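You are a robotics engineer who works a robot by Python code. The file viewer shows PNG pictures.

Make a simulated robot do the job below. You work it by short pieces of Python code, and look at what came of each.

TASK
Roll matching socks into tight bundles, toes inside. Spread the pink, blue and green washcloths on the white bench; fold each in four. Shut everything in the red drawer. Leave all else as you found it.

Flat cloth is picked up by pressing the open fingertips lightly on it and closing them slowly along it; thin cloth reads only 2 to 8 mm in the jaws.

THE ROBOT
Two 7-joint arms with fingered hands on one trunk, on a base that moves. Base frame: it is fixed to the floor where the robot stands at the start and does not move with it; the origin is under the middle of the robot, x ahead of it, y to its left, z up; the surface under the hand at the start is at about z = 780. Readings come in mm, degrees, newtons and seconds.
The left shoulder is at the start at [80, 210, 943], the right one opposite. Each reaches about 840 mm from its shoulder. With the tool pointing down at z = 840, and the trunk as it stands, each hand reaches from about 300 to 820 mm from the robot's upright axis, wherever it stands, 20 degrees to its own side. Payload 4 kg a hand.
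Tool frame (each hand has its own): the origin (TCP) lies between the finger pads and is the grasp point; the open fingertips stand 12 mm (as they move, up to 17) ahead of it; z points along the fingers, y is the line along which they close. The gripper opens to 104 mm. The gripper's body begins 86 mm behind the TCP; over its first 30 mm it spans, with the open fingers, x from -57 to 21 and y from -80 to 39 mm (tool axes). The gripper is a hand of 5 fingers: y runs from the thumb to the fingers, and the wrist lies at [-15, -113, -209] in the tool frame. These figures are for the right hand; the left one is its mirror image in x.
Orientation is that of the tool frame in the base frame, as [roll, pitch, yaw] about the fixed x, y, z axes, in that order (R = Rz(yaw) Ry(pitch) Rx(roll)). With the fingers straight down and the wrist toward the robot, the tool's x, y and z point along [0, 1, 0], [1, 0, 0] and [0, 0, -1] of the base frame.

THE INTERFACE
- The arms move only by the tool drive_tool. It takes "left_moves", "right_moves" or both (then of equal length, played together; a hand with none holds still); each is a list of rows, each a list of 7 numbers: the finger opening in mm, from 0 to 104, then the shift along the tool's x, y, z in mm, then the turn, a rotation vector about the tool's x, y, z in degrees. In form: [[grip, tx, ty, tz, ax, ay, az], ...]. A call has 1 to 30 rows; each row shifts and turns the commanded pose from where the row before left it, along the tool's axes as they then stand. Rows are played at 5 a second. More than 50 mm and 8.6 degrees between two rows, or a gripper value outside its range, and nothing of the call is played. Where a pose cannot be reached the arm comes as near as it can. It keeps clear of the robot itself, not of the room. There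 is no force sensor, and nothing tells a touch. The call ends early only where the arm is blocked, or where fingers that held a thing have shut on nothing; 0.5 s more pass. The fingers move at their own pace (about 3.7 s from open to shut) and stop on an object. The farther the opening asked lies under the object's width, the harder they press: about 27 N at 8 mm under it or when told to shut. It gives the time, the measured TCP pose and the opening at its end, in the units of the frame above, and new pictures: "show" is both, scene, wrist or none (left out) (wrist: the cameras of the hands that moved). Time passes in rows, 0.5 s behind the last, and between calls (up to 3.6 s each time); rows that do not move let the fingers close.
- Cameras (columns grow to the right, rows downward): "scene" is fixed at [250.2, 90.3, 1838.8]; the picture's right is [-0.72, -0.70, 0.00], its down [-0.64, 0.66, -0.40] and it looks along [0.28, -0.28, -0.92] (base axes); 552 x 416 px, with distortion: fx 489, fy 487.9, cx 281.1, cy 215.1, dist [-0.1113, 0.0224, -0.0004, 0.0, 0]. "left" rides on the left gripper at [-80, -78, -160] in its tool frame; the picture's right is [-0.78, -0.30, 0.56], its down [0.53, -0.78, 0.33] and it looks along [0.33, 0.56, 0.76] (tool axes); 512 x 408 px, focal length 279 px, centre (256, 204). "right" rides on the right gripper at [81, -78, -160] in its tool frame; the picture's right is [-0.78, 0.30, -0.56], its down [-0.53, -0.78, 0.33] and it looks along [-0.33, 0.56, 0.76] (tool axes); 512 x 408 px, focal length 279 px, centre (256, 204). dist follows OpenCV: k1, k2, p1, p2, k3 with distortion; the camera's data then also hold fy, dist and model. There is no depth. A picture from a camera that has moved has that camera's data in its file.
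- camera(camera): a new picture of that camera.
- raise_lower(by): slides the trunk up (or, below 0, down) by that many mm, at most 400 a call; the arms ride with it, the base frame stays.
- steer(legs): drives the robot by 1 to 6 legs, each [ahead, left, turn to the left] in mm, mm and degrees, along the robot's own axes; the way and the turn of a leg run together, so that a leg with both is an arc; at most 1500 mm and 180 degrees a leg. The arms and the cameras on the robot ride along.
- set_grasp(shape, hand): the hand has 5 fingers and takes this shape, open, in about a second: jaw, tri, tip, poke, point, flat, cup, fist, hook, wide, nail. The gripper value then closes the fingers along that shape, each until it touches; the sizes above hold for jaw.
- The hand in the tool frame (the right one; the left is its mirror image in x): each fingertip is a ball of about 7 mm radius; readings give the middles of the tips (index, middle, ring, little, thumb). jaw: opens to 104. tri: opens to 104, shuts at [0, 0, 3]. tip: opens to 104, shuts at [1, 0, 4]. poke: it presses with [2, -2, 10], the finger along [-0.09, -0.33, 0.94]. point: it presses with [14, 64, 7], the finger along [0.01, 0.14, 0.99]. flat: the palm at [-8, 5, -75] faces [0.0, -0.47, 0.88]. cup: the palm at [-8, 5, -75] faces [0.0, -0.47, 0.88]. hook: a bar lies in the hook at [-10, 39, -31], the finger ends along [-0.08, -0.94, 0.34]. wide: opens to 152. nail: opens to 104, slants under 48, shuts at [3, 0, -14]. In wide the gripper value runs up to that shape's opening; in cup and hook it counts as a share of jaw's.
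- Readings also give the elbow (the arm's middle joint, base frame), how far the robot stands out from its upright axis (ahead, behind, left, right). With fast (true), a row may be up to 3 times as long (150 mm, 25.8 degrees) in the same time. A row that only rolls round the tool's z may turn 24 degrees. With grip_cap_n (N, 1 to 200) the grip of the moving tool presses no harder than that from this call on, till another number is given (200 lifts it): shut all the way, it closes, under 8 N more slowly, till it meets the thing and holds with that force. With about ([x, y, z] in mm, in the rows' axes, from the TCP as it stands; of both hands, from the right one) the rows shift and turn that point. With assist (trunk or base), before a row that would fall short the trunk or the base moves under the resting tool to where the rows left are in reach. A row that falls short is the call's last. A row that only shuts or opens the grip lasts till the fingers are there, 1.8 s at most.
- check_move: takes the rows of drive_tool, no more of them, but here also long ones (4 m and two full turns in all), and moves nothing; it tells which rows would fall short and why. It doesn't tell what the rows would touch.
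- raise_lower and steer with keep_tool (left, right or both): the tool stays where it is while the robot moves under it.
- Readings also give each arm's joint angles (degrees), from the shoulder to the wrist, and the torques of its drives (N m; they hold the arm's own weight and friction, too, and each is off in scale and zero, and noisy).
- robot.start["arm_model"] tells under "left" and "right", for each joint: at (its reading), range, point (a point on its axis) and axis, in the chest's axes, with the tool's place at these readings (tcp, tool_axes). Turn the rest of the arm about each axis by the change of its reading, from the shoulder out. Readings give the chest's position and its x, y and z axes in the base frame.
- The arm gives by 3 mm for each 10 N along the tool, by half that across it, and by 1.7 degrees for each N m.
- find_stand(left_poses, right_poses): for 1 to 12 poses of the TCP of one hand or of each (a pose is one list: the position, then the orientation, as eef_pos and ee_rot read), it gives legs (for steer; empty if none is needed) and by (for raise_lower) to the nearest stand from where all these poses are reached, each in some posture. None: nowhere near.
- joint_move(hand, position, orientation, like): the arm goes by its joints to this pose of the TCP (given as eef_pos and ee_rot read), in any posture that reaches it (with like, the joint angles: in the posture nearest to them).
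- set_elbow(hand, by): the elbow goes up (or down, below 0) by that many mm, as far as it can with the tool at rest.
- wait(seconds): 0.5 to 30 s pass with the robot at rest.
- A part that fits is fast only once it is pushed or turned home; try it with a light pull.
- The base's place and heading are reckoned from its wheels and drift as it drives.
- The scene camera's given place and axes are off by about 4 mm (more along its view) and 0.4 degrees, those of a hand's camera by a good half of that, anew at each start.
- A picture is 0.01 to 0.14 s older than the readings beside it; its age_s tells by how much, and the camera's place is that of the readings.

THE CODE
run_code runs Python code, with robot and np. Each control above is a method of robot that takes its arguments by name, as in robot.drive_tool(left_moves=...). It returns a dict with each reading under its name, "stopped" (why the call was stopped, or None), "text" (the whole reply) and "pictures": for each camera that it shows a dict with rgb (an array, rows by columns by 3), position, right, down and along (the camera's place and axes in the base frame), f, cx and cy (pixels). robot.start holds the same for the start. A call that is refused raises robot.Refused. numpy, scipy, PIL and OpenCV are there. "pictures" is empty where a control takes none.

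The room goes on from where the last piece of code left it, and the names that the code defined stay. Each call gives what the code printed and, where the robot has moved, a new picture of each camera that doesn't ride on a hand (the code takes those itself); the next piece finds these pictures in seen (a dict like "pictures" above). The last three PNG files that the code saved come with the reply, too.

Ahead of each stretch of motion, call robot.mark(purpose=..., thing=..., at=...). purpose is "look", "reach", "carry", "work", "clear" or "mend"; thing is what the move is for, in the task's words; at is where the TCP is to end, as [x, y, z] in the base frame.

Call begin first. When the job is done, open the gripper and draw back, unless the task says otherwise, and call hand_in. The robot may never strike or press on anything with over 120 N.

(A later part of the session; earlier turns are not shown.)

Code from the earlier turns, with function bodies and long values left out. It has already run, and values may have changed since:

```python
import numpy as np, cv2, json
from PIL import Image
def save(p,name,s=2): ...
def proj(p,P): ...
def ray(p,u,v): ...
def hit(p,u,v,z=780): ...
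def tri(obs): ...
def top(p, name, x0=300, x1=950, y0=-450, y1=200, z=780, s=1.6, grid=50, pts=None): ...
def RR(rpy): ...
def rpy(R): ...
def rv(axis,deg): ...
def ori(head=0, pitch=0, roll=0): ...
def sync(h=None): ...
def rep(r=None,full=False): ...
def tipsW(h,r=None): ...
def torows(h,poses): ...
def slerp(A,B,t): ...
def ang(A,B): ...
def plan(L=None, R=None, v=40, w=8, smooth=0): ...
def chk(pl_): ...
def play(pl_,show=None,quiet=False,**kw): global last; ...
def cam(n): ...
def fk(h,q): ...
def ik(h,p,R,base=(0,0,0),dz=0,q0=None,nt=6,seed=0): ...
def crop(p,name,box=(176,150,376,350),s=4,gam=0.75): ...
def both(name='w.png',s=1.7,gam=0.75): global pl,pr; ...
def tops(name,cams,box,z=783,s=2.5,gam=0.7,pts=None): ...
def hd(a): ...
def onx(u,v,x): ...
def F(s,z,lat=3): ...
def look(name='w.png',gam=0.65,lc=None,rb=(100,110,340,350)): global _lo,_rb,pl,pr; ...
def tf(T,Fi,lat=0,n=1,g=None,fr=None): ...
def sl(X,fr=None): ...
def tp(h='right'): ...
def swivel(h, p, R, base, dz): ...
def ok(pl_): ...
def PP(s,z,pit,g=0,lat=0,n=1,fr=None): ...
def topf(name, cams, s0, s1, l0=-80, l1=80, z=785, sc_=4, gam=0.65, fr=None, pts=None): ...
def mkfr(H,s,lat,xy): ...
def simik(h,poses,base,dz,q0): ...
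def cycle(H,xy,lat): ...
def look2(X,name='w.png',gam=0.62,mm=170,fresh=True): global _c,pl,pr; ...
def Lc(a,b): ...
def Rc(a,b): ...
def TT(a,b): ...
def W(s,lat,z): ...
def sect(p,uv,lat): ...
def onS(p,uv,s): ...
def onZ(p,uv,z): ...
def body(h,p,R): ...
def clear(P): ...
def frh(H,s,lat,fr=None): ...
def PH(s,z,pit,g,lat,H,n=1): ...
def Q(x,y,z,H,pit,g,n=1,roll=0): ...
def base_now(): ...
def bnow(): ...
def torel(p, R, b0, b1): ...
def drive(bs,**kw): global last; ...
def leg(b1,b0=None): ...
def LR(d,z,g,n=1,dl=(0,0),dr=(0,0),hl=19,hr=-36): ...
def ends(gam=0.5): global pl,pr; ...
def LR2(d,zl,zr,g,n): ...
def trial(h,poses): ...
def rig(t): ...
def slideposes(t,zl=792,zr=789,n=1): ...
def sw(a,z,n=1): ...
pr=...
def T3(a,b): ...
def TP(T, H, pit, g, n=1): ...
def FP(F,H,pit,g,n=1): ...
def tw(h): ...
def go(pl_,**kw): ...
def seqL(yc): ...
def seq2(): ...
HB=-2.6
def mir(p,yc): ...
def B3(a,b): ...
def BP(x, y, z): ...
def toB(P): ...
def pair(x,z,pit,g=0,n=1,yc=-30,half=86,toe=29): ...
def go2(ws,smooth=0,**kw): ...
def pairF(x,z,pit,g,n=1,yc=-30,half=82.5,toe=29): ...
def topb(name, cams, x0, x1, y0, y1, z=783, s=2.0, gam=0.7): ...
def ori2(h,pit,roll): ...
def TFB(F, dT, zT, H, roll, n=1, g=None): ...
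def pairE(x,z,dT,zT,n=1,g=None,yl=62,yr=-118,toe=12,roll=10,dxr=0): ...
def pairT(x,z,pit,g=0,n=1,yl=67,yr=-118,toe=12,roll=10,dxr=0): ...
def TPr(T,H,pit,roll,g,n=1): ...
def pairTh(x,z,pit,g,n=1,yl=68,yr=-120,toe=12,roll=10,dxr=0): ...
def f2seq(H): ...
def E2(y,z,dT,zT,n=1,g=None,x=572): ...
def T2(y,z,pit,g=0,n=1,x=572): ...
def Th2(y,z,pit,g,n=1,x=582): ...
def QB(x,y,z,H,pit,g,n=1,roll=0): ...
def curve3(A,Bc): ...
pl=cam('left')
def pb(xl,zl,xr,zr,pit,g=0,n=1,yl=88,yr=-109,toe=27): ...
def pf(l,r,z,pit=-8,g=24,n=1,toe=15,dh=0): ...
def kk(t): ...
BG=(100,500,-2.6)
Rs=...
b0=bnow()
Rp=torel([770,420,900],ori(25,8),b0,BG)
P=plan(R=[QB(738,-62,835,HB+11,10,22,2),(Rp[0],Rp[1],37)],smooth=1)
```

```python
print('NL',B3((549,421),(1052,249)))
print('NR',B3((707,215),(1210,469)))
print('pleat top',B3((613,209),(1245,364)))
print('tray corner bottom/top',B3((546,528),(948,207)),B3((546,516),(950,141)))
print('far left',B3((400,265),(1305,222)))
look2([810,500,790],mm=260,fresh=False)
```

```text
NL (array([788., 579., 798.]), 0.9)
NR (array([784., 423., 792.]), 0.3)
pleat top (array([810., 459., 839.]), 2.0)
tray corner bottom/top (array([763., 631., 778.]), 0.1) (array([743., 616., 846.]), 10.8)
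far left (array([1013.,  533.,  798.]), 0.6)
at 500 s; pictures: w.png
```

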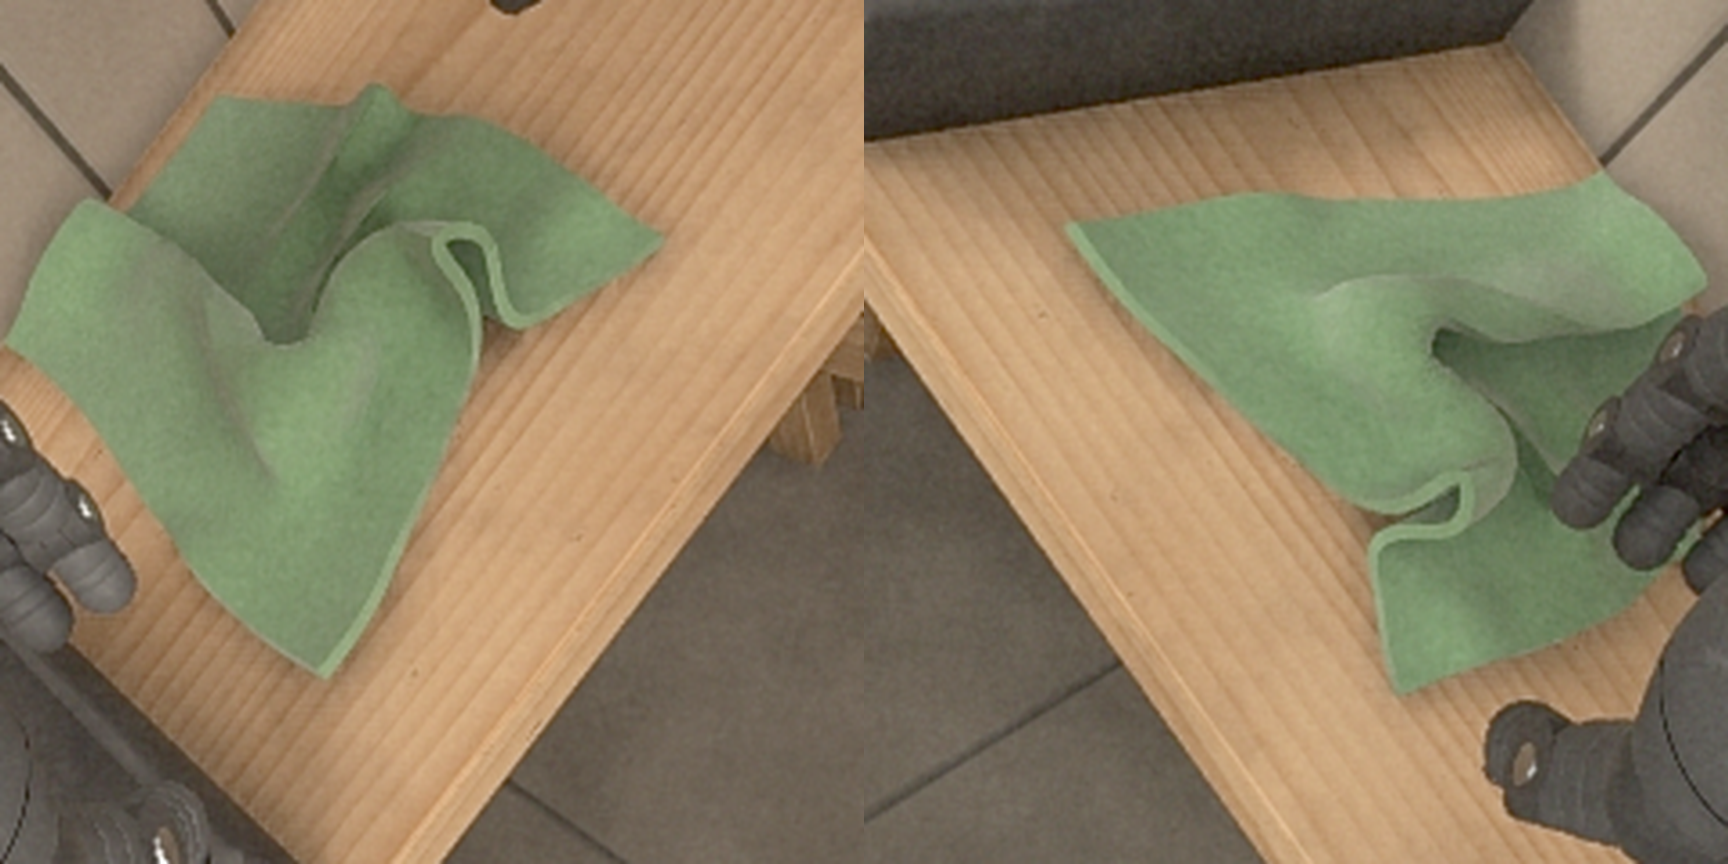

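```python
print('NL',T3((325,675),(1070,228)),'NR',T3((662,240),(1402,692)),'kink',T3((522,325),(1374,545)))
curve3([(345,645),(370,605),(400,550),(430,480),(455,420),(475,360)],[(1070,228),(1095,270),(1125,305),(1170,345),(1230,398),(1300,455),(1350,497),(1385,510),(1420,503)])
print('right part')
curve3([(640,258),(600,287),(560,308)],[(1402,692),(1390,655),(1380,600),(1374,548)])
print('left edge')
curve3([(290,655),(240,615),(195,570),(150,505),(100,440)],[(1070,224),(1140,213),(1200,200),(1260,193),(1330,198),(1430,200),(1540,193),(1605,175)])
print('right edge')
curve3([(630,215),(590,187),(550,158),(500,128)],[(1402,692),(1450,678),(1520,655),(1590,625),(1640,590)])
print(hit(pr,(950-870)/1.7,141/1.7,830),hit(pr,(950-870)/1.7,141/1.7,820),hit(pr,(1280-870)/1.7,120/1.7,825))
```

```text
NL (array([788., 579., 800.]), 0.8) NR (array([785., 422., 789.]), 0.1) kink (array([805., 460., 793.]), 0.1)
(345, 645) [([1070, 228], [777, 570, 817]), ([1071, 230], [778, 570, 816]), ([1072, 231], [778, 570, 815]), ([1074, 235], [779, 570, 813]), ([1075, 236], [780, 570, 812]), ([1076, 238], [780, 570, 811]), ([1078, 242], [781, 570, 810]), ([1079, 243], [782, 570, 809]), ([1134, 313], [812, 566, 760]), ([1136, 315], [813, 566, 758]), ([1140, 318], [815, 565, 755]), ([1144, 321], [817, 565, 752]), ([1147, 325], [819, 565, 749]), ([1151, 328], [821, 564, 746]), ([1154, 331], [823, 564, 742]), ([1158, 334], [826, 564, 739]), ([1162, 338], [828, 564, 735]), ([1165, 341], [831, 563, 732]), ([1169, 344], [833, 563, 728]), ([1176, 350], [838, 562, 720]), ([1178, 352], [840, 562, 718]), ([1185, 359], [845, 561, 710]), ([1193, 365], [851, 561, 701]), ([1200, 371], [857, 560, 692]), ([1207, 378], [863, 559, 682]), ([1214, 384], [870, 558, 672])]
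(370, 605) [([1070, 228], [766, 561, 835]), ([1071, 230], [767, 561, 835]), ([1072, 231], [767, 560, 834]), ([1144, 321], [799, 553, 782]), ([1147, 325], [800, 553, 780]), ([1151, 328], [802, 553, 777]), ([1154, 331], [804, 552, 774]), ([1158, 334], [806, 552, 772]), ([1162, 338], [808, 552, 769]), ([1165, 341], [810, 551, 766]), ([1169, 344], [812, 551, 763]), ([1176, 350], [816, 550, 757]), ([1183, 356], [820, 549, 751]), ([1185, 359], [821, 549, 749]), ([1193, 365], [826, 548, 742]), ([1200, 371], [831, 547, 735]), ([1207, 378], [836, 546, 727]), ([1212, 382], [839, 545, 722]), ([1219, 388], [844, 544, 714]), ([1226, 395], [850, 543, 706])]
(400, 550) [([1169, 344], [790, 538, 800]), ([1176, 350], [793, 537, 795]), ([1181, 354], [795, 537, 792]), ([1188, 361], [799, 536, 787]), ([1195, 367], [802, 534, 782]), ([1202, 373], [806, 533, 777]), ([1209, 380], [810, 532, 771]), ([1214, 384], [812, 531, 767]), ([1222, 391], [816, 530, 761]), ([1226, 395], [819, 529, 757]), ([1243, 408], [829, 526, 743])]
(430, 480) [([1240, 406], [799, 515, 795]), ([1265, 427], [811, 510, 778]), ([1279, 438], [818, 506, 767]), ([1301, 456], [832, 501, 749])]
(455, 420) [([1291, 447], [801, 497, 798]), ([1303, 458], [807, 493, 790]), ([1307, 461], [809, 492, 787]), ([1313, 466], [812, 491, 783]), ([1315, 468], [813, 490, 782]), ([1321, 473], [817, 488, 777]), ([1327, 478], [820, 487, 772]), ([1331, 481], [822, 485, 769]), ([1337, 486], [826, 483, 764]), ([1343, 492], [830, 482, 759]), ([1347, 495], [832, 480, 756])]
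(475, 360) [([1343, 492], [806, 478, 799]), ([1347, 495], [808, 476, 796]), ([1364, 502], [815, 473, 788]), ([1369, 504], [817, 471, 786])]
right part
(640, 258) [([1402, 692], [795, 420, 775]), ([1402, 691], [795, 420, 775]), ([1401, 690], [794, 421, 776]), ([1401, 690], [794, 421, 776]), ([1401, 689], [794, 421, 777]), ([1401, 688], [794, 421, 777]), ([1401, 688], [794, 422, 778]), ([1400, 686], [793, 422, 778]), ([1400, 686], [793, 422, 779]), ([1400, 685], [793, 422, 779]), ([1399, 684], [793, 423, 780]), ([1399, 684], [792, 423, 780]), ([1399, 683], [792, 423, 780]), ([1399, 682], [792, 424, 781]), ([1399, 681], [792, 424, 781]), ([1398, 681], [792, 424, 782]), ([1398, 680], [791, 424, 782]), ([1398, 679], [791, 425, 783]), ([1397, 678], [791, 425, 783]), ([1397, 677], [791, 425, 784]), ([1397, 677], [791, 425, 784]), ([1397, 676], [790, 426, 784]), ([1397, 675], [790, 426, 785]), ([1396, 675], [790, 426, 785]), ([1396, 674], [790, 427, 786]), ([1396, 673], [790, 427, 786]), ([1396, 672], [789, 427, 786]), ([1395, 671], [789, 427, 787]), ([1395, 671], [789, 427, 787]), ([1395, 670], [789, 428, 788]), ([1395, 670], [789, 428, 788]), ([1394, 669], [788, 428, 789]), ([1394, 668], [788, 428, 789]), ([1394, 667], [788, 429, 789]), ([1394, 666], [788, 429, 790]), ([1393, 666], [788, 429, 790]), ([1393, 665], [787, 429, 790]), ([1393, 664], [787, 430, 791]), ([1393, 664], [787, 430, 791]), ([1393, 663], [787, 430, 792]), ([1392, 662], [787, 430, 792]), ([1392, 661], [786, 431, 793]), ([1392, 660], [786, 431, 793]), ([1392, 660], [786, 431, 793]), ([1391, 659], [786, 431, 794]), ([1391, 658], [786, 432, 794]), ([1391, 657], [785, 432, 795]), ([1391, 657], [785, 432, 795]), ([1390, 656], [785, 432, 796]), ([1390, 655], [785, 433, 796]), ([1390, 654], [785, 433, 796]), ([1390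, 653], [784, 433, 797]), ([1389, 651], [784, 434, 798]), ([1389, 649], [784, 434, 799]), ([1389, 648], [783, 435, 799]), ([1388, 646], [783, 435, 800])]
(600, 287) [([1389, 649], [800, 433, 776]), ([1389, 647], [800, 433, 776]), ([1388, 645], [799, 434, 777]), ([1388, 644], [799, 434, 778]), ([1388, 642], [798, 435, 779]), ([1387, 640], [798, 435, 780]), ([1387, 639], [798, 436, 781]), ([1387, 637], [797, 436, 782]), ([1386, 635], [797, 437, 783]), ([1386, 634], [796, 437, 784]), ([1386, 632], [796, 438, 785]), ([1386, 630], [795, 438, 786]), ([1385, 630], [795, 438, 786]), ([1385, 628], [795, 439, 787]), ([1385, 626], [794, 439, 788]), ([1384, 625], [794, 440, 789]), ([1384, 623], [794, 440, 790]), ([1384, 621], [793, 441, 790]), ([1384, 620], [793, 441, 791]), ([1383, 618], [792, 442, 792]), ([1383, 616], [792, 442, 793]), ([1383, 615], [792, 443, 794]), ([1383, 614], [791, 443, 794]), ([1382, 612], [791, 443, 795]), ([1382, 611], [791, 444, 796])]
(560, 308) [([1381, 605], [805, 445, 779]), ([1381, 603], [804, 445, 780]), ([1380, 601], [804, 446, 781]), ([1380, 600], [804, 446, 782]), ([1380, 598], [803, 446, 783]), ([1380, 597], [803, 447, 784]), ([1379, 595], [802, 447, 785]), ([1379, 593], [802, 448, 786]), ([1379, 592], [802, 448, 786]), ([1379, 590], [801, 449, 787]), ([1379, 589], [801, 449, 788]), ([1379, 587], [800, 449, 789]), ([1378, 586], [800, 450, 789]), ([1378, 585], [800, 450, 790]), ([1378, 583], [800, 450, 791]), ([1378, 582], [799, 451, 792]), ([1378, 580], [799, 451, 792]), ([1378, 579], [798, 452, 793]), ([1377, 577], [798, 452, 794]), ([1377, 575], [798, 452, 795]), ([1377, 574], [797, 453, 796]), ([1377, 572], [797, 453, 796]), ([1377, 571], [797, 453, 797]), ([1376, 569], [796, 454, 798])]
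left edge
(290, 655) [([1122, 216], [804, 579, 796])]
(240, 615) [([1192, 202], [828, 578, 795])]
(195, 570) [([1264, 193], [853, 573, 795])]
(150, 505) [([1363, 199], [891, 562, 791])]
(100, 440) [([1460, 198], [937, 550, 789])]
right edge
(630, 215) [([1444, 680], [798, 416, 790]), ([1445, 679], [798, 416, 790])]
(590, 187) [([1494, 664], [814, 409, 791]), ([1495, 663], [815, 409, 791])]
(550, 158) [([1543, 645], [831, 403, 794])]
(500, 128) [([1598, 620], [852, 397, 798])]
[760.1 630.7 830. ] [765.7 638.9 820. ] [1039.  621.  825.]
at 500 s; pictures: none, as the robot has not moved
```

```python
def cl(a,b):
    return clear({'left':[(a[0],a[1],a[2])],'right':[(b[0],b[1],b[2])]})[0]
for hl,rl,hr,rr in[(-29,0,25,0),(-29,-5,25,8),(-35,0,28,8),(-35,-5,30,10),(-40,0,35,5),(-25,-8,22,15)]:
    a=TFB([822,549,800],54,788.5,hl,rl); b=TFB([817,432,795],54,788.5,hr,rr)
    a2=TFB([822,549,792],17,790,hl,rl); b2=TFB([817,432,792],17,790,hr,rr)
    print(hl,rl,hr,rr,cl(a,b),cl(a2,b2))
```

```text
-29 0 25 0 46 29
-29 -5 25 8 82 64
-35 0 28 8 79 60
-35 -5 30 10 83 63
-40 0 35 5 75 52
-25 -8 22 15 92 77
at 500 s; pictures: none, as the robot has not moved
```

```python
robot.mark(purpose='reach',thing='green washcloth',at=[798,562,798])
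def gp(Fl,dl,zl,Fr,dr,zr,n=1,gl=None,gr=None): return TFB(Fl,dl,zl,-29,-3,n,gl),TFB(Fr,dr,zr,25,6,n,gr)
ws=[gp([812,556,850],56,840,[806,430,848],56,840,2),gp([821,548,816],56,800,[816,432,812],56,800,2),gp([822,547,805],54,788.5,[817,432,801],54,788.5,2)]
go2(ws); rep(); look2([800,500,790],mm=230)
```

```text
rows 6 clear 79
   left tips [[819, 542, 806], [826, 557, 806], [835, 571, 809], [841, 586, 819], [774, 573, 790]] gap 41.4 err [-0.7 -0.   0.9] q [-35, 80, 81, 66, -27, -68, -65] elb [401.0, 510.0, 939.0] t 501.5
   right tips [[814, 437, 802], [822, 422, 801], [829, 407, 803], [836, 391, 814], [768, 409, 789]] gap 40.2 err [-0.4 -0.3  0.9] q [19, 71, -60, 60, 60, -52, 5] elb [415.0, 164.0, 890.0] t 501.5
t 501.5 stopped None base [88.2, 497.6, -2.1] chest [92.1, 495.9, 996.5]
  left [797.3 560.5 800.8] err [-0.7 -0.   0.9] aerr [ 0.1  0.1 -0.1] gap 41.4 q [-35, 80, 81, 66, -27, -68, -65] elb [401.0, 510.0, 939.0]
  right [792.  419.8 798.9] err [-0.4 -0.3  0.9] aerr [-0.1 -0.   0. ] gap 40.2 q [19, 71, -60, 60, 60, -52, 5] elb [415.0, 164.0, 890.0]
at 501 s; pictures: scene, w.png
```

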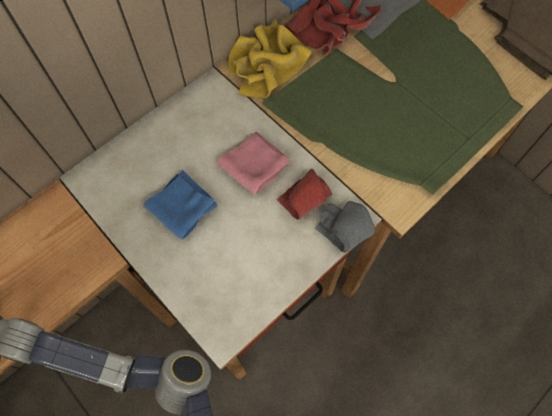

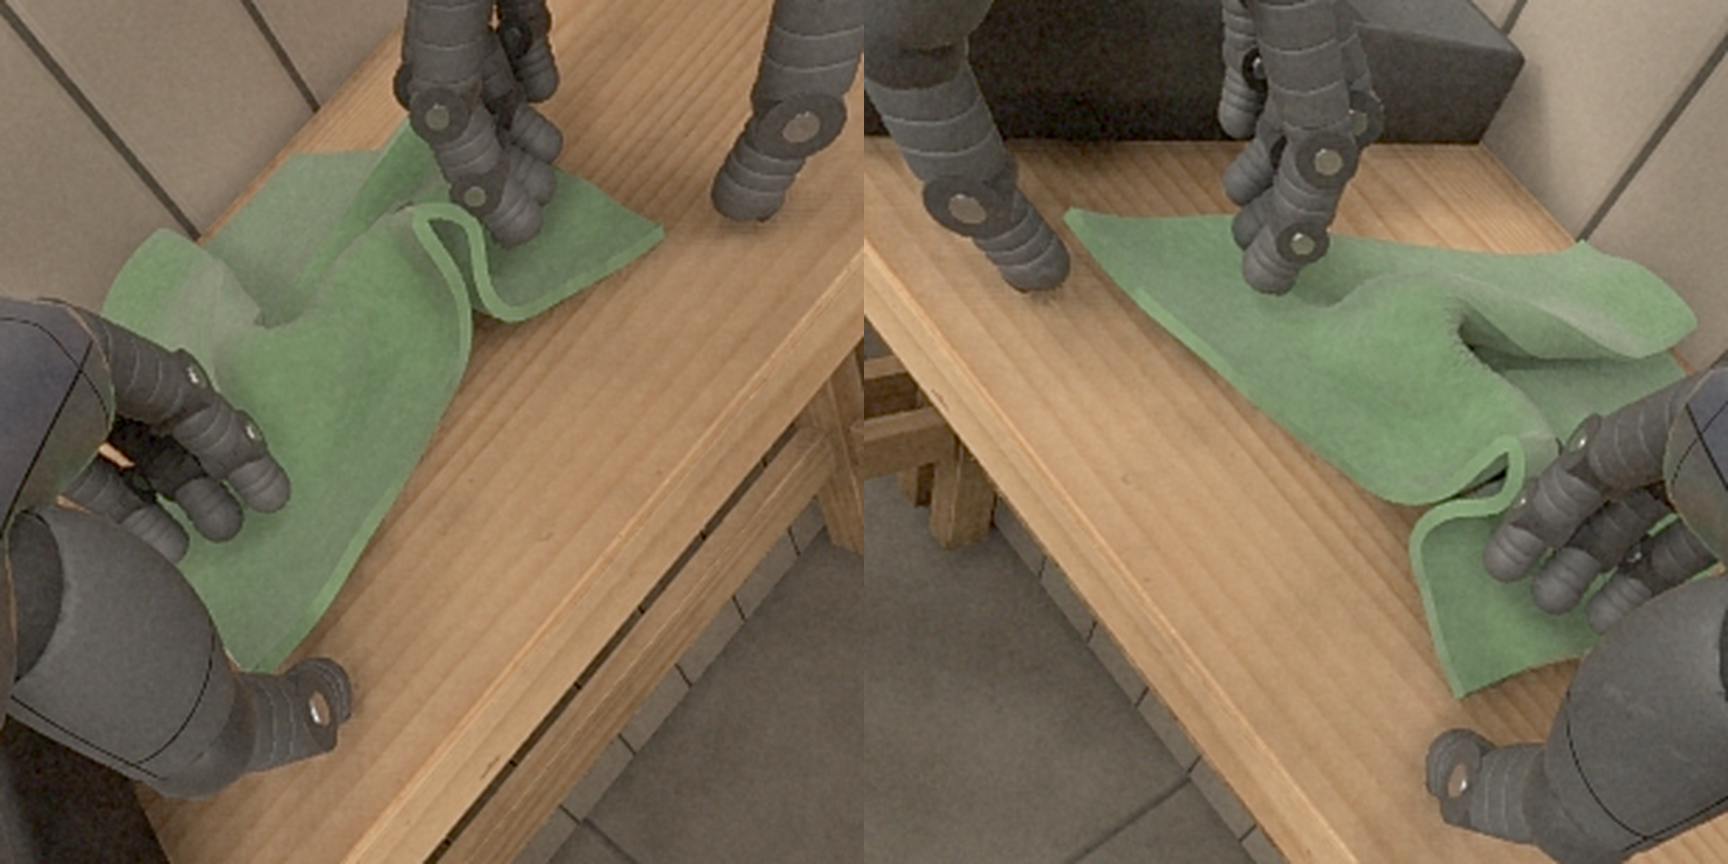

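```python
ws=[gp([822,547,802],42,787,[817,432,796],42,787,3),gp([821,548,799],29,787,[816,432,794],29,787,4)]
go2(ws); rep(); look2([800,500,790],mm=230)
```

```text
rows 7 clear 77
   left tips [[816, 544, 800], [829, 556, 800], [832, 574, 801], [837, 588, 812], [799, 560, 791]] gap 19.3 err [-0.4  0.1  0.1] q [-35, 77, 83, 67, -18, -65, -71] elb [397.0, 509.0, 927.0] t 503.4
   right tips [[810, 435, 794], [821, 422, 795], [826, 406, 795], [832, 391, 806], [797, 424, 793]] gap 15.8 err [ 0.  -0.3  0.7] q [18, 72, -61, 57, 61, -49, 4] elb [418.0, 168.0, 891.0] t 503.4
t 503.4 stopped None base [88.3, 497.6, -2.1] chest [92.7, 496.0, 995.1]
  left [807.2 555.7 796.2] err [-0.4  0.1  0.1] aerr [ 0.1 -0.1 -0. ] gap 19.3 q [-35, 77, 83, 67, -18, -65, -71] elb [397.0, 509.0, 927.0]
  right [802.7 425.  794.4] err [ 0.  -0.3  0.7] aerr [ 0.   0.3 -0.1] gap 15.8 q [18, 72, -61, 57, 61, -49, 4] elb [418.0, 168.0, 891.0]
at 504 s; pictures: scene, w.png
```

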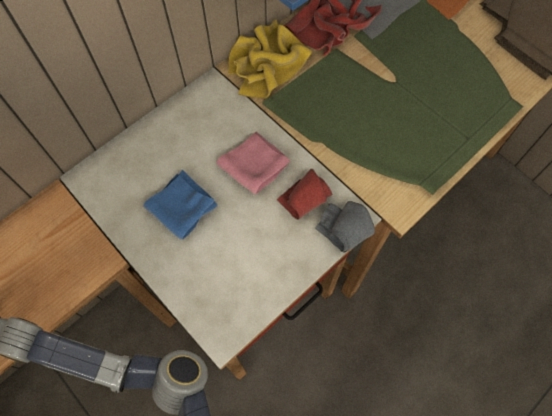

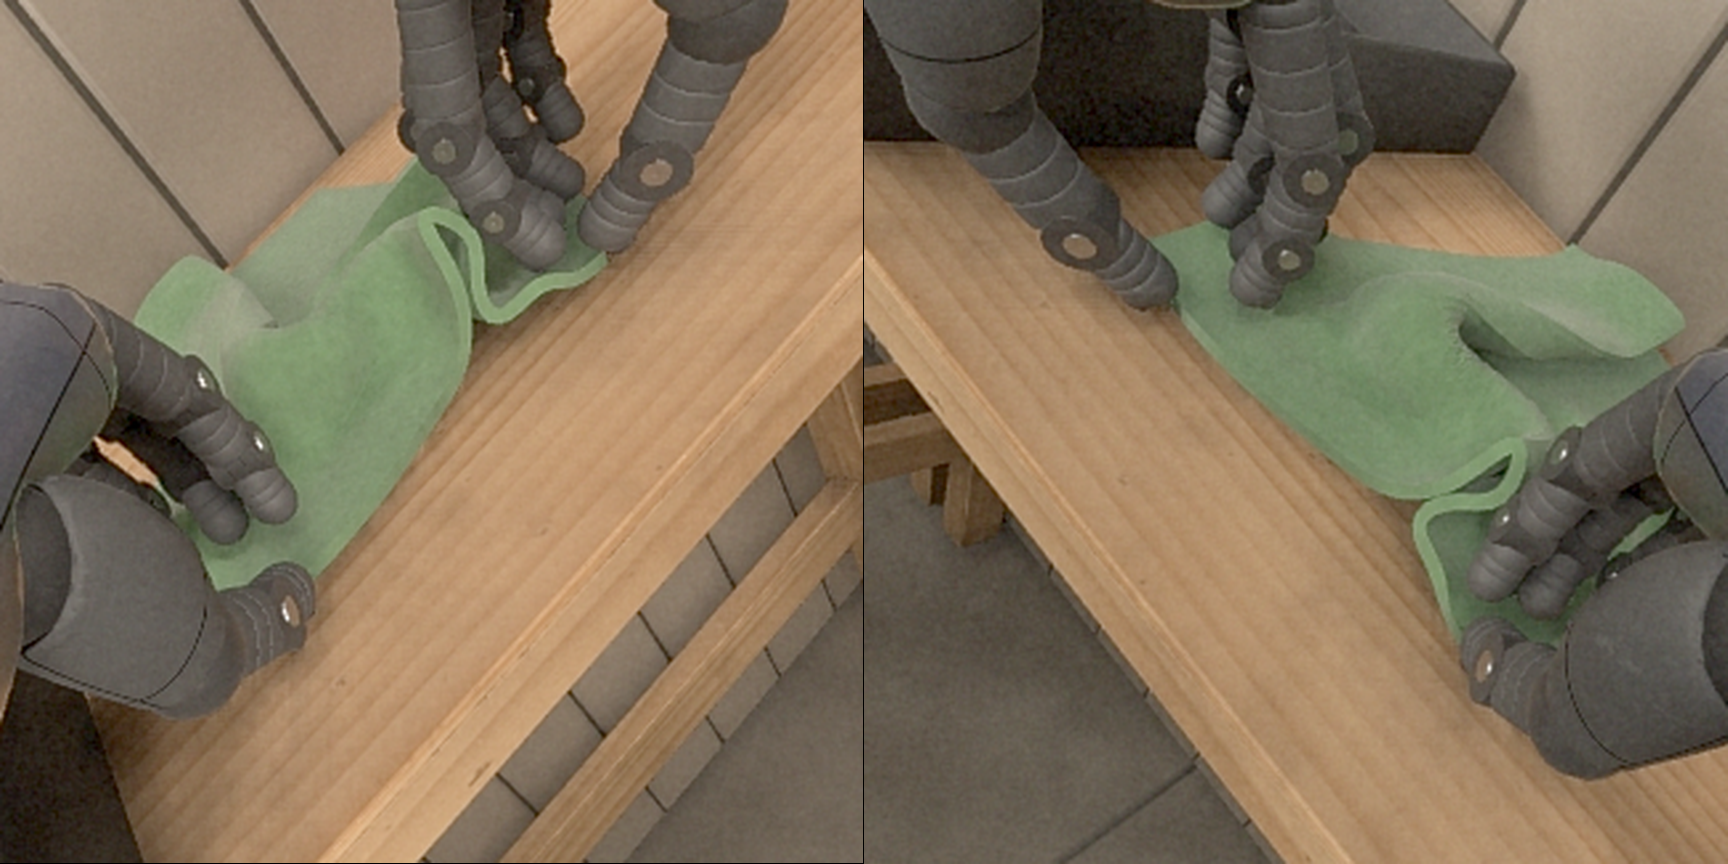

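```python
ims=[]
for p,X in((pr,[805,556,792]),(pl,[803,426,792]),(pl,[805,556,792]),(pr,[803,426,792])):
    u,v=proj(p,np.array(X,float)); u=int(u); v=int(v); ims.append(crop(p,None,(u-45,v-32,u+45,v+28),9,0.55))
im=Image.new('RGB',(1620,1080))
for k,i in enumerate(ims): im.paste(i,(810*(k%2),540*(k//2)))
im.save('z.png'); rep(full=True)
```

```text
t 503.4 stopped None base [88.3, 497.6, -2.1] chest [92.7, 496.0, 995.1]
  left [807.2 555.7 796.2] err [-0.4  0.1  0.1] aerr [ 0.1 -0.1 -0. ] gap 19.3 q [-35, 77, 83, 67, -18, -65, -71] elb [397.0, 509.0, 927.0]
    tips [[-5.8, 13.7, 2.2], [11.1, 18.5, 3.5], [28.0, 14.2, -0.3], [41.9, 15.9, -11.8], [-0.3, -10.0, 0.6]] tau [-0.46, 15.5, -4.71, 2.13, 1.02, 0.35, 0.0]
  right [802.7 425.  794.4] err [ 0.  -0.3  0.7] aerr [ 0.   0.3 -0.1] gap 15.8 q [18, 72, -61, 57, 61, -49, 4] elb [418.0, 168.0, 891.0]
    tips [[5.4, 10.7, 3.5], [-10.9, 15.2, 2.5], [-27.3, 12.9, -0.2], [-42.1, 15.1, -12.1], [1.3, -5.9, 0.0]] tau [0.13, 14.84, 5.35, 2.77, -0.01, 0.75, 0.08]
at 504 s; pictures: z.png
```

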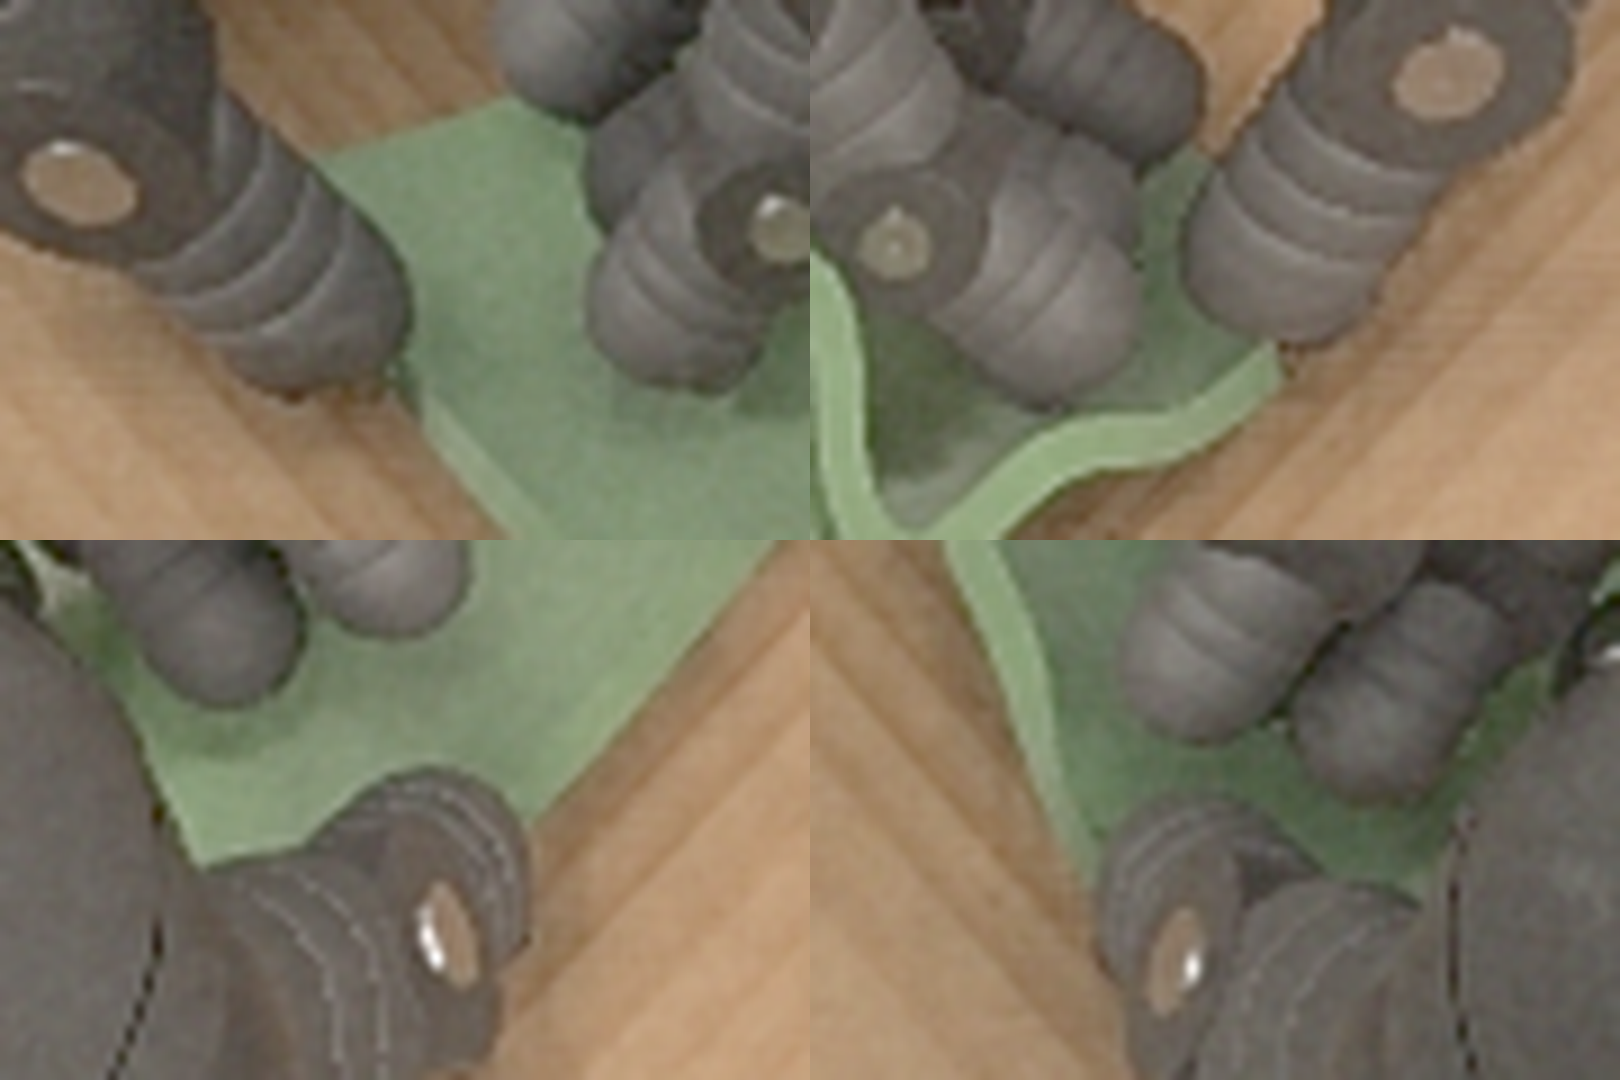

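```python
HL,HR=-26,18
Tl=np.array([807,557.]); Tr=np.array([804,426.])
def gq(dT,zF,zT,n,adv=0):
    o=[]
    for T,H,ro in((Tl,HL,-3),(Tr,HR,5)):
        F=T+hd(H)[:2]*(dT+adv); o.append(TFB([F[0],F[1],zF],dT,zT,H,ro,n))
    return tuple(o)
def gc(g,z,n):
    o=[]
    for T,H,ro in((Tl,HL,-3),(Tr,HR,5)):
        C=T+hd(H)[:2]*24; o.append((np.array([C[0],C[1],z]),ori(H,1,ro),g,n))
    return tuple(o)
ws=[gq(30,815,799,2,-5),gq(44,820,796,3),gq(46,808,790,2),gq(48,790.5,790,3)]
go2(ws); rep(); look2([815,500,790],mm=230)
```

```text
rows 11 clear 0
Traceback (most recent call last):
  File "code197", line 14, in <module>
    go2(ws); rep(); look2([815,500,790],mm=230)
    ~~~^^^^
  File "code142", line 12, in go2
    if min(c)<8: raise RuntimeError('too near %s'%c)
                 ^^^^^^^^^^^^^^^^^^^^^^^^^^^^^^^^^^^
RuntimeError: too near [75, 68, 60, 57, 54, 51, 45, 39, 27, 14, 0]
at 504 s; pictures: none, as the robot has not moved
```

```python
HL,HR=-31,21; RLl,RLr=-6,11
def gq(dT,zF,zT,n,adv=0):
    o=[]
    for T,H,ro in((Tl,HL,RLl),(Tr,HR,RLr)):
        F=T+hd(H)[:2]*(dT+adv); o.append(TFB([F[0],F[1],zF],dT,zT,H,ro,n))
    return tuple(o)
def gc(g,z,n):
    o=[]
    for T,H,ro in((Tl,HL,RLl),(Tr,HR,RLr)):
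        C=T+hd(H)[:2]*24; o.append((np.array([C[0],C[1],z]),ori(H,1,ro),g,n))
    return tuple(o)
ws=[gq(30,815,799,2,-5),gq(44,820,796,3),gq(46,808,790,2),gq(48,791,790,3)]
go2(ws); rep(); look2([815,500,790],mm=230)
```

```text
rows 10 clear 37
   left tips [[842, 529, 792], [852, 543, 791], [857, 561, 792], [866, 573, 803], [811, 554, 792]] gap 27.1 err [ 0.6 -0.4  0.6] q [-20, 85, 72, 33, -42, -68, -43] elb [447.0, 573.0, 964.0] t 506.8
   right tips [[846, 449, 794], [852, 433, 791], [859, 419, 792], [868, 403, 801], [804, 426, 792]] gap 33.4 err [0.4 0.4 2.6] q [4, 82, -56, 29, 70, -59, -3] elb [452.0, 234.0, 942.0] t 506.8
t 506.8 stopped None base [88.3, 497.6, -2.1] chest [92.6, 496.3, 996.1]
  left [828.7 544.4 794.3] err [ 0.6 -0.4  0.6] aerr [-0.1 -0.1  0.1] gap 27.1 q [-20, 85, 72, 33, -42, -68, -43] elb [447.0, 573.0, 964.0]
  right [827.4 434.4 796.2] err [0.4 0.4 2.6] aerr [ 0.4 -0.1  0.2] gap 33.4 q [4, 82, -56, 29, 70, -59, -3] elb [452.0, 234.0, 942.0]
at 507 s; pictures: scene, w.png
```

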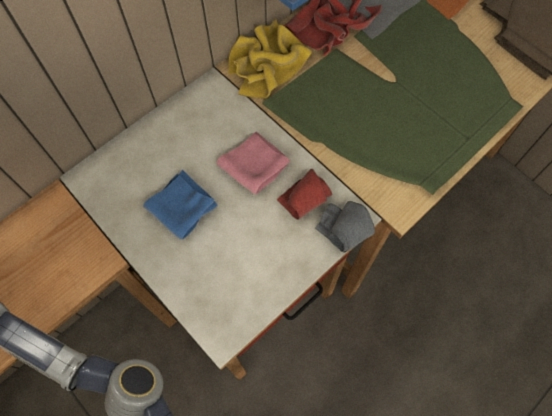

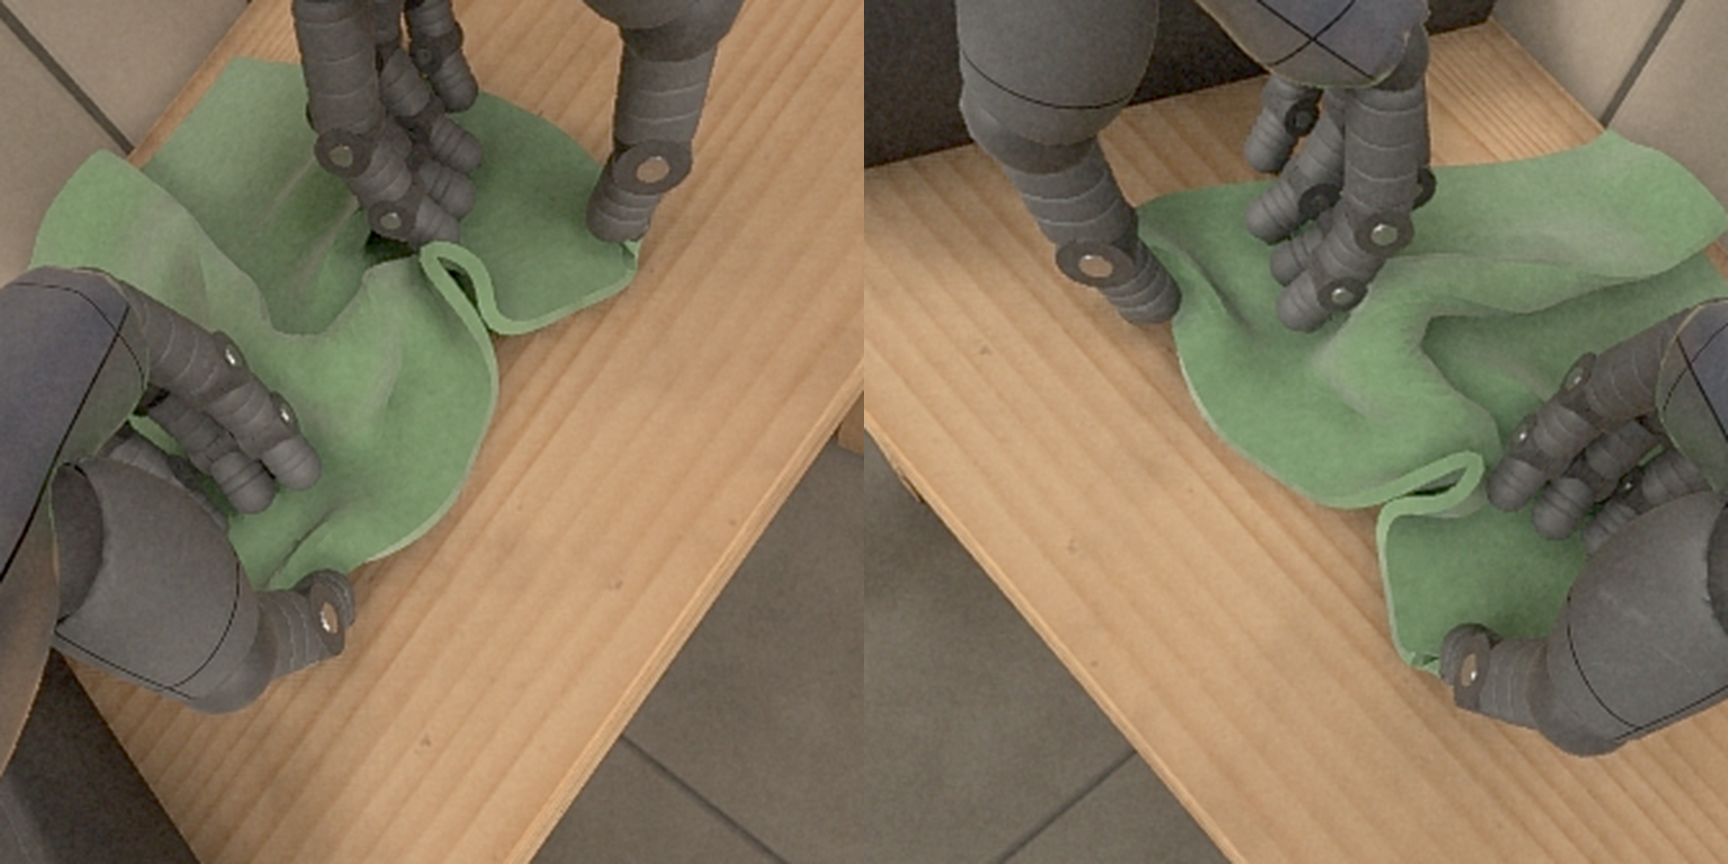

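```python
a=gc(0,794,8)
ws=[((a[0][0]+[0,0,-.5],a[0][1],0,8),(a[1][0]+[0,0,1],a[1][1],0,8)),((None,None,0,2),(None,None,0,2))]
go2(ws); rep(full=True); look2([825,495,795],mm=230)
```

```text
rows 10 clear 32
   left tips [[834, 533, 792], [845, 547, 791], [851, 564, 792], [860, 578, 802], [822, 547, 794]] gap 10.8 err [ 0.9 -0.4  0.7] q [-19, 86, 71, 30, -43, -69, -40] elb [450.0, 579.0, 967.0] t 509.3
   right tips [[835, 443, 794], [841, 429, 791], [845, 413, 790], [852, 396, 800], [821, 434, 795]] gap 11.2 err [ 1.1 -0.5  0.8] q [3, 83, -56, 26, 70, -60, -3] elb [454.0, 241.0, 948.0] t 509.3
t 509.3 stopped None base [88.3, 497.6, -2.1] chest [92.8, 496.2, 996.1]
  left [828.5 544.2 794.2] err [ 0.9 -0.4  0.7] aerr [ 0.2 -0.  -0. ] gap 10.8 q [-19, 86, 71, 30, -43, -69, -40] elb [450.0, 579.0, 967.0]
    tips [[-6.2, 10.0, 3.0], [11.0, 12.6, 2.4], [28.7, 8.8, -0.3], [44.0, 9.9, -12.4], [-1.0, -7.4, 0.6]] tau [0.13, 16.57, -1.71, 2.43, 0.27, 0.27, -0.02]
  right [827.5 434.1 795.8] err [ 1.1 -0.5  0.8] aerr [ 0.2 -0.1 -0.2] gap 11.2 q [3, 83, -56, 26, 70, -60, -3] elb [454.0, 241.0, 948.0]
    tips [[5.1, 10.2, 2.7], [-10.4, 11.0, 3.5], [-26.5, 9.1, 0.7], [-42.4, 9.8, -12.0], [1.9, -6.3, 1.1]] tau [0.17, 15.23, 1.89, 2.34, 0.11, 0.21, 0.05]
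at 509 s; pictures: scene, w.png
```

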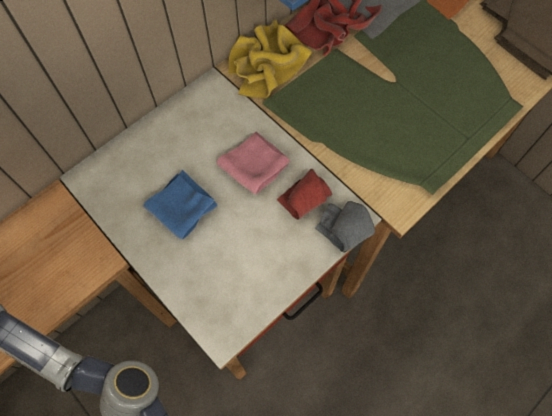

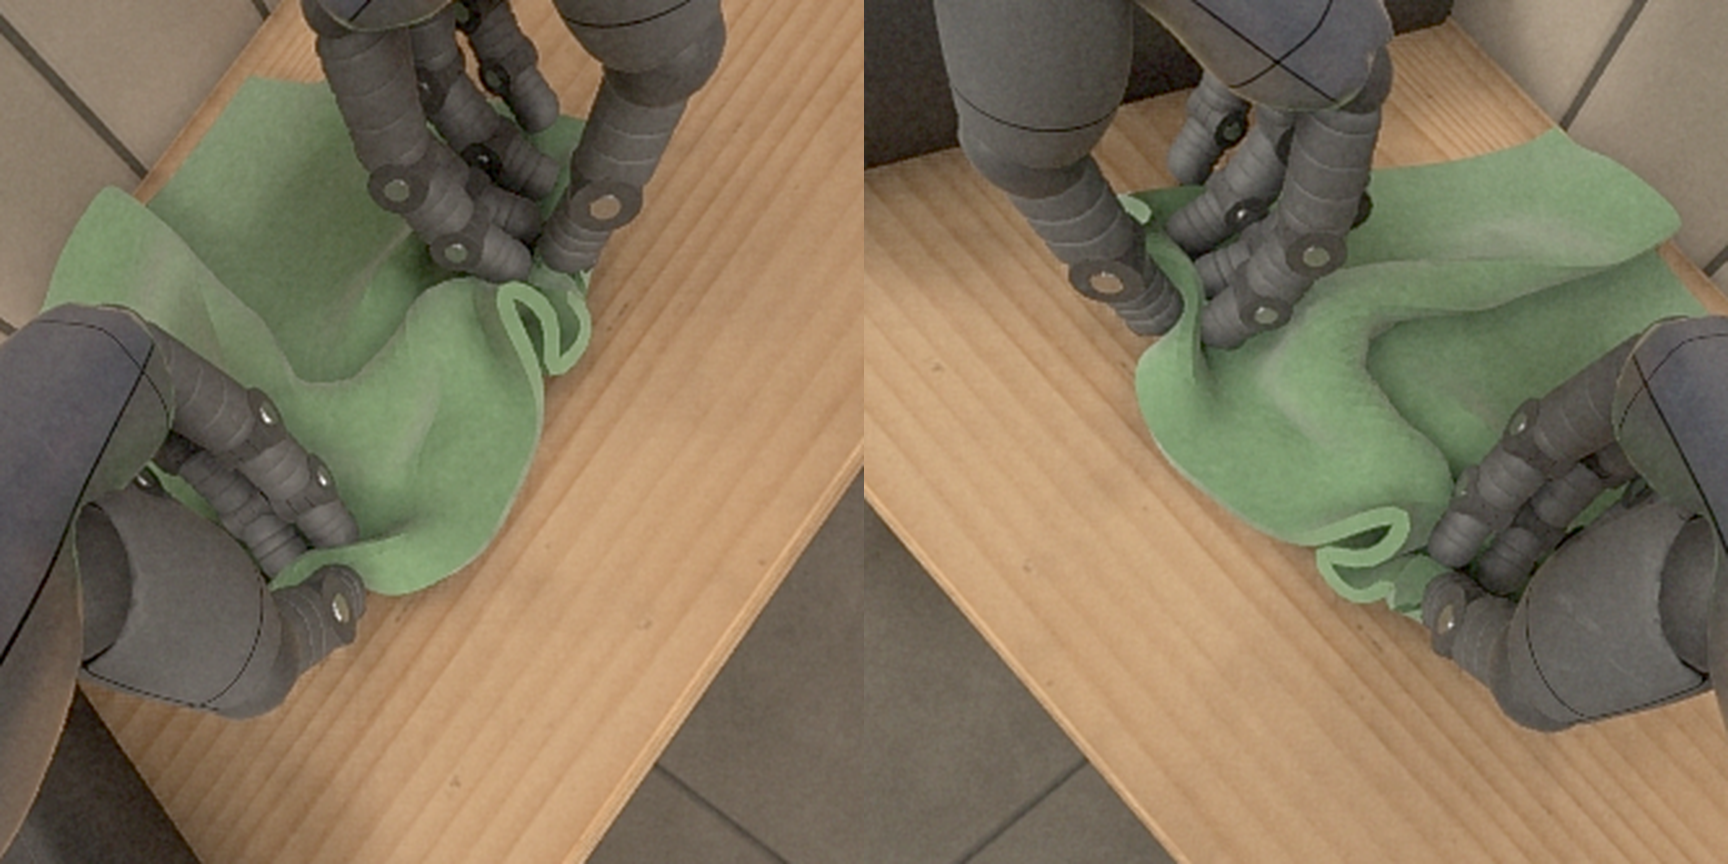

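```python
robot.mark(purpose='carry',thing='green washcloth',at=[820,550,850])
ws=[((np.array([827,545,808.]),None,0,2),(np.array([826,432,809.]),None,0,2)),
    ((np.array([820,550,850.]),ori(-30,7,-4),0,3),(np.array([818,405,850.]),ori(23,7,7),0,3))]
go2(ws); rep(full=True); both(); look2([820,480,840],name='z.png',mm=230,fresh=False)
```

```text
rows 5 clear 34
   left tips [[826, 539, 847], [836, 553, 847], [839, 570, 849], [847, 583, 860], [814, 552, 848]] gap 7.4 err [ 1.1 -1.2 -0.4] q [-26, 88, 72, 45, -42, -72, -46] elb [434.0, 547.0, 982.0] t 510.9
   right tips [[827, 414, 847], [833, 400, 846], [835, 383, 846], [843, 367, 857], [813, 404, 848]] gap 9.2 err [ 0.3 -0.5 -0.3] q [12, 84, -58, 42, 69, -62, 0] elb [444.0, 192.0, 953.0] t 510.9
t 510.9 stopped None base [88.3, 497.6, -2.1] chest [93.3, 496.1, 995.4]
  left [821.1 548.8 849.6] err [ 1.1 -1.2 -0.4] aerr [ 0.2 -0.1  0.1] gap 7.4 q [-26, 88, 72, 45, -42, -72, -46] elb [434.0, 547.0, 982.0]
    tips [[-5.9, 9.1, 4.2], [11.0, 10.3, 3.1], [27.5, 5.3, -0.8], [41.8, 6.8, -12.3], [-1.0, -7.4, 0.6]] tau [-0.1, 17.41, -3.23, 1.84, 0.61, 0.5, -0.01]
  right [818.3 404.5 849.7] err [ 0.3 -0.5 -0.3] aerr [ 0.1  0.1 -0.2] gap 9.2 q [12, 84, -58, 42, 69, -62, 0] elb [444.0, 192.0, 953.0]
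    tips [[4.5, 10.9, 4.6], [-10.4, 11.0, 3.5], [-27.1, 6.5, 1.0], [-43.2, 9.1, -12.1], [1.0, -5.2, 1.4]] tau [0.12, 16.58, 4.56, 2.17, 0.22, 0.58, 0.03]
at 511 s; pictures: scene, w.png, z.png
```

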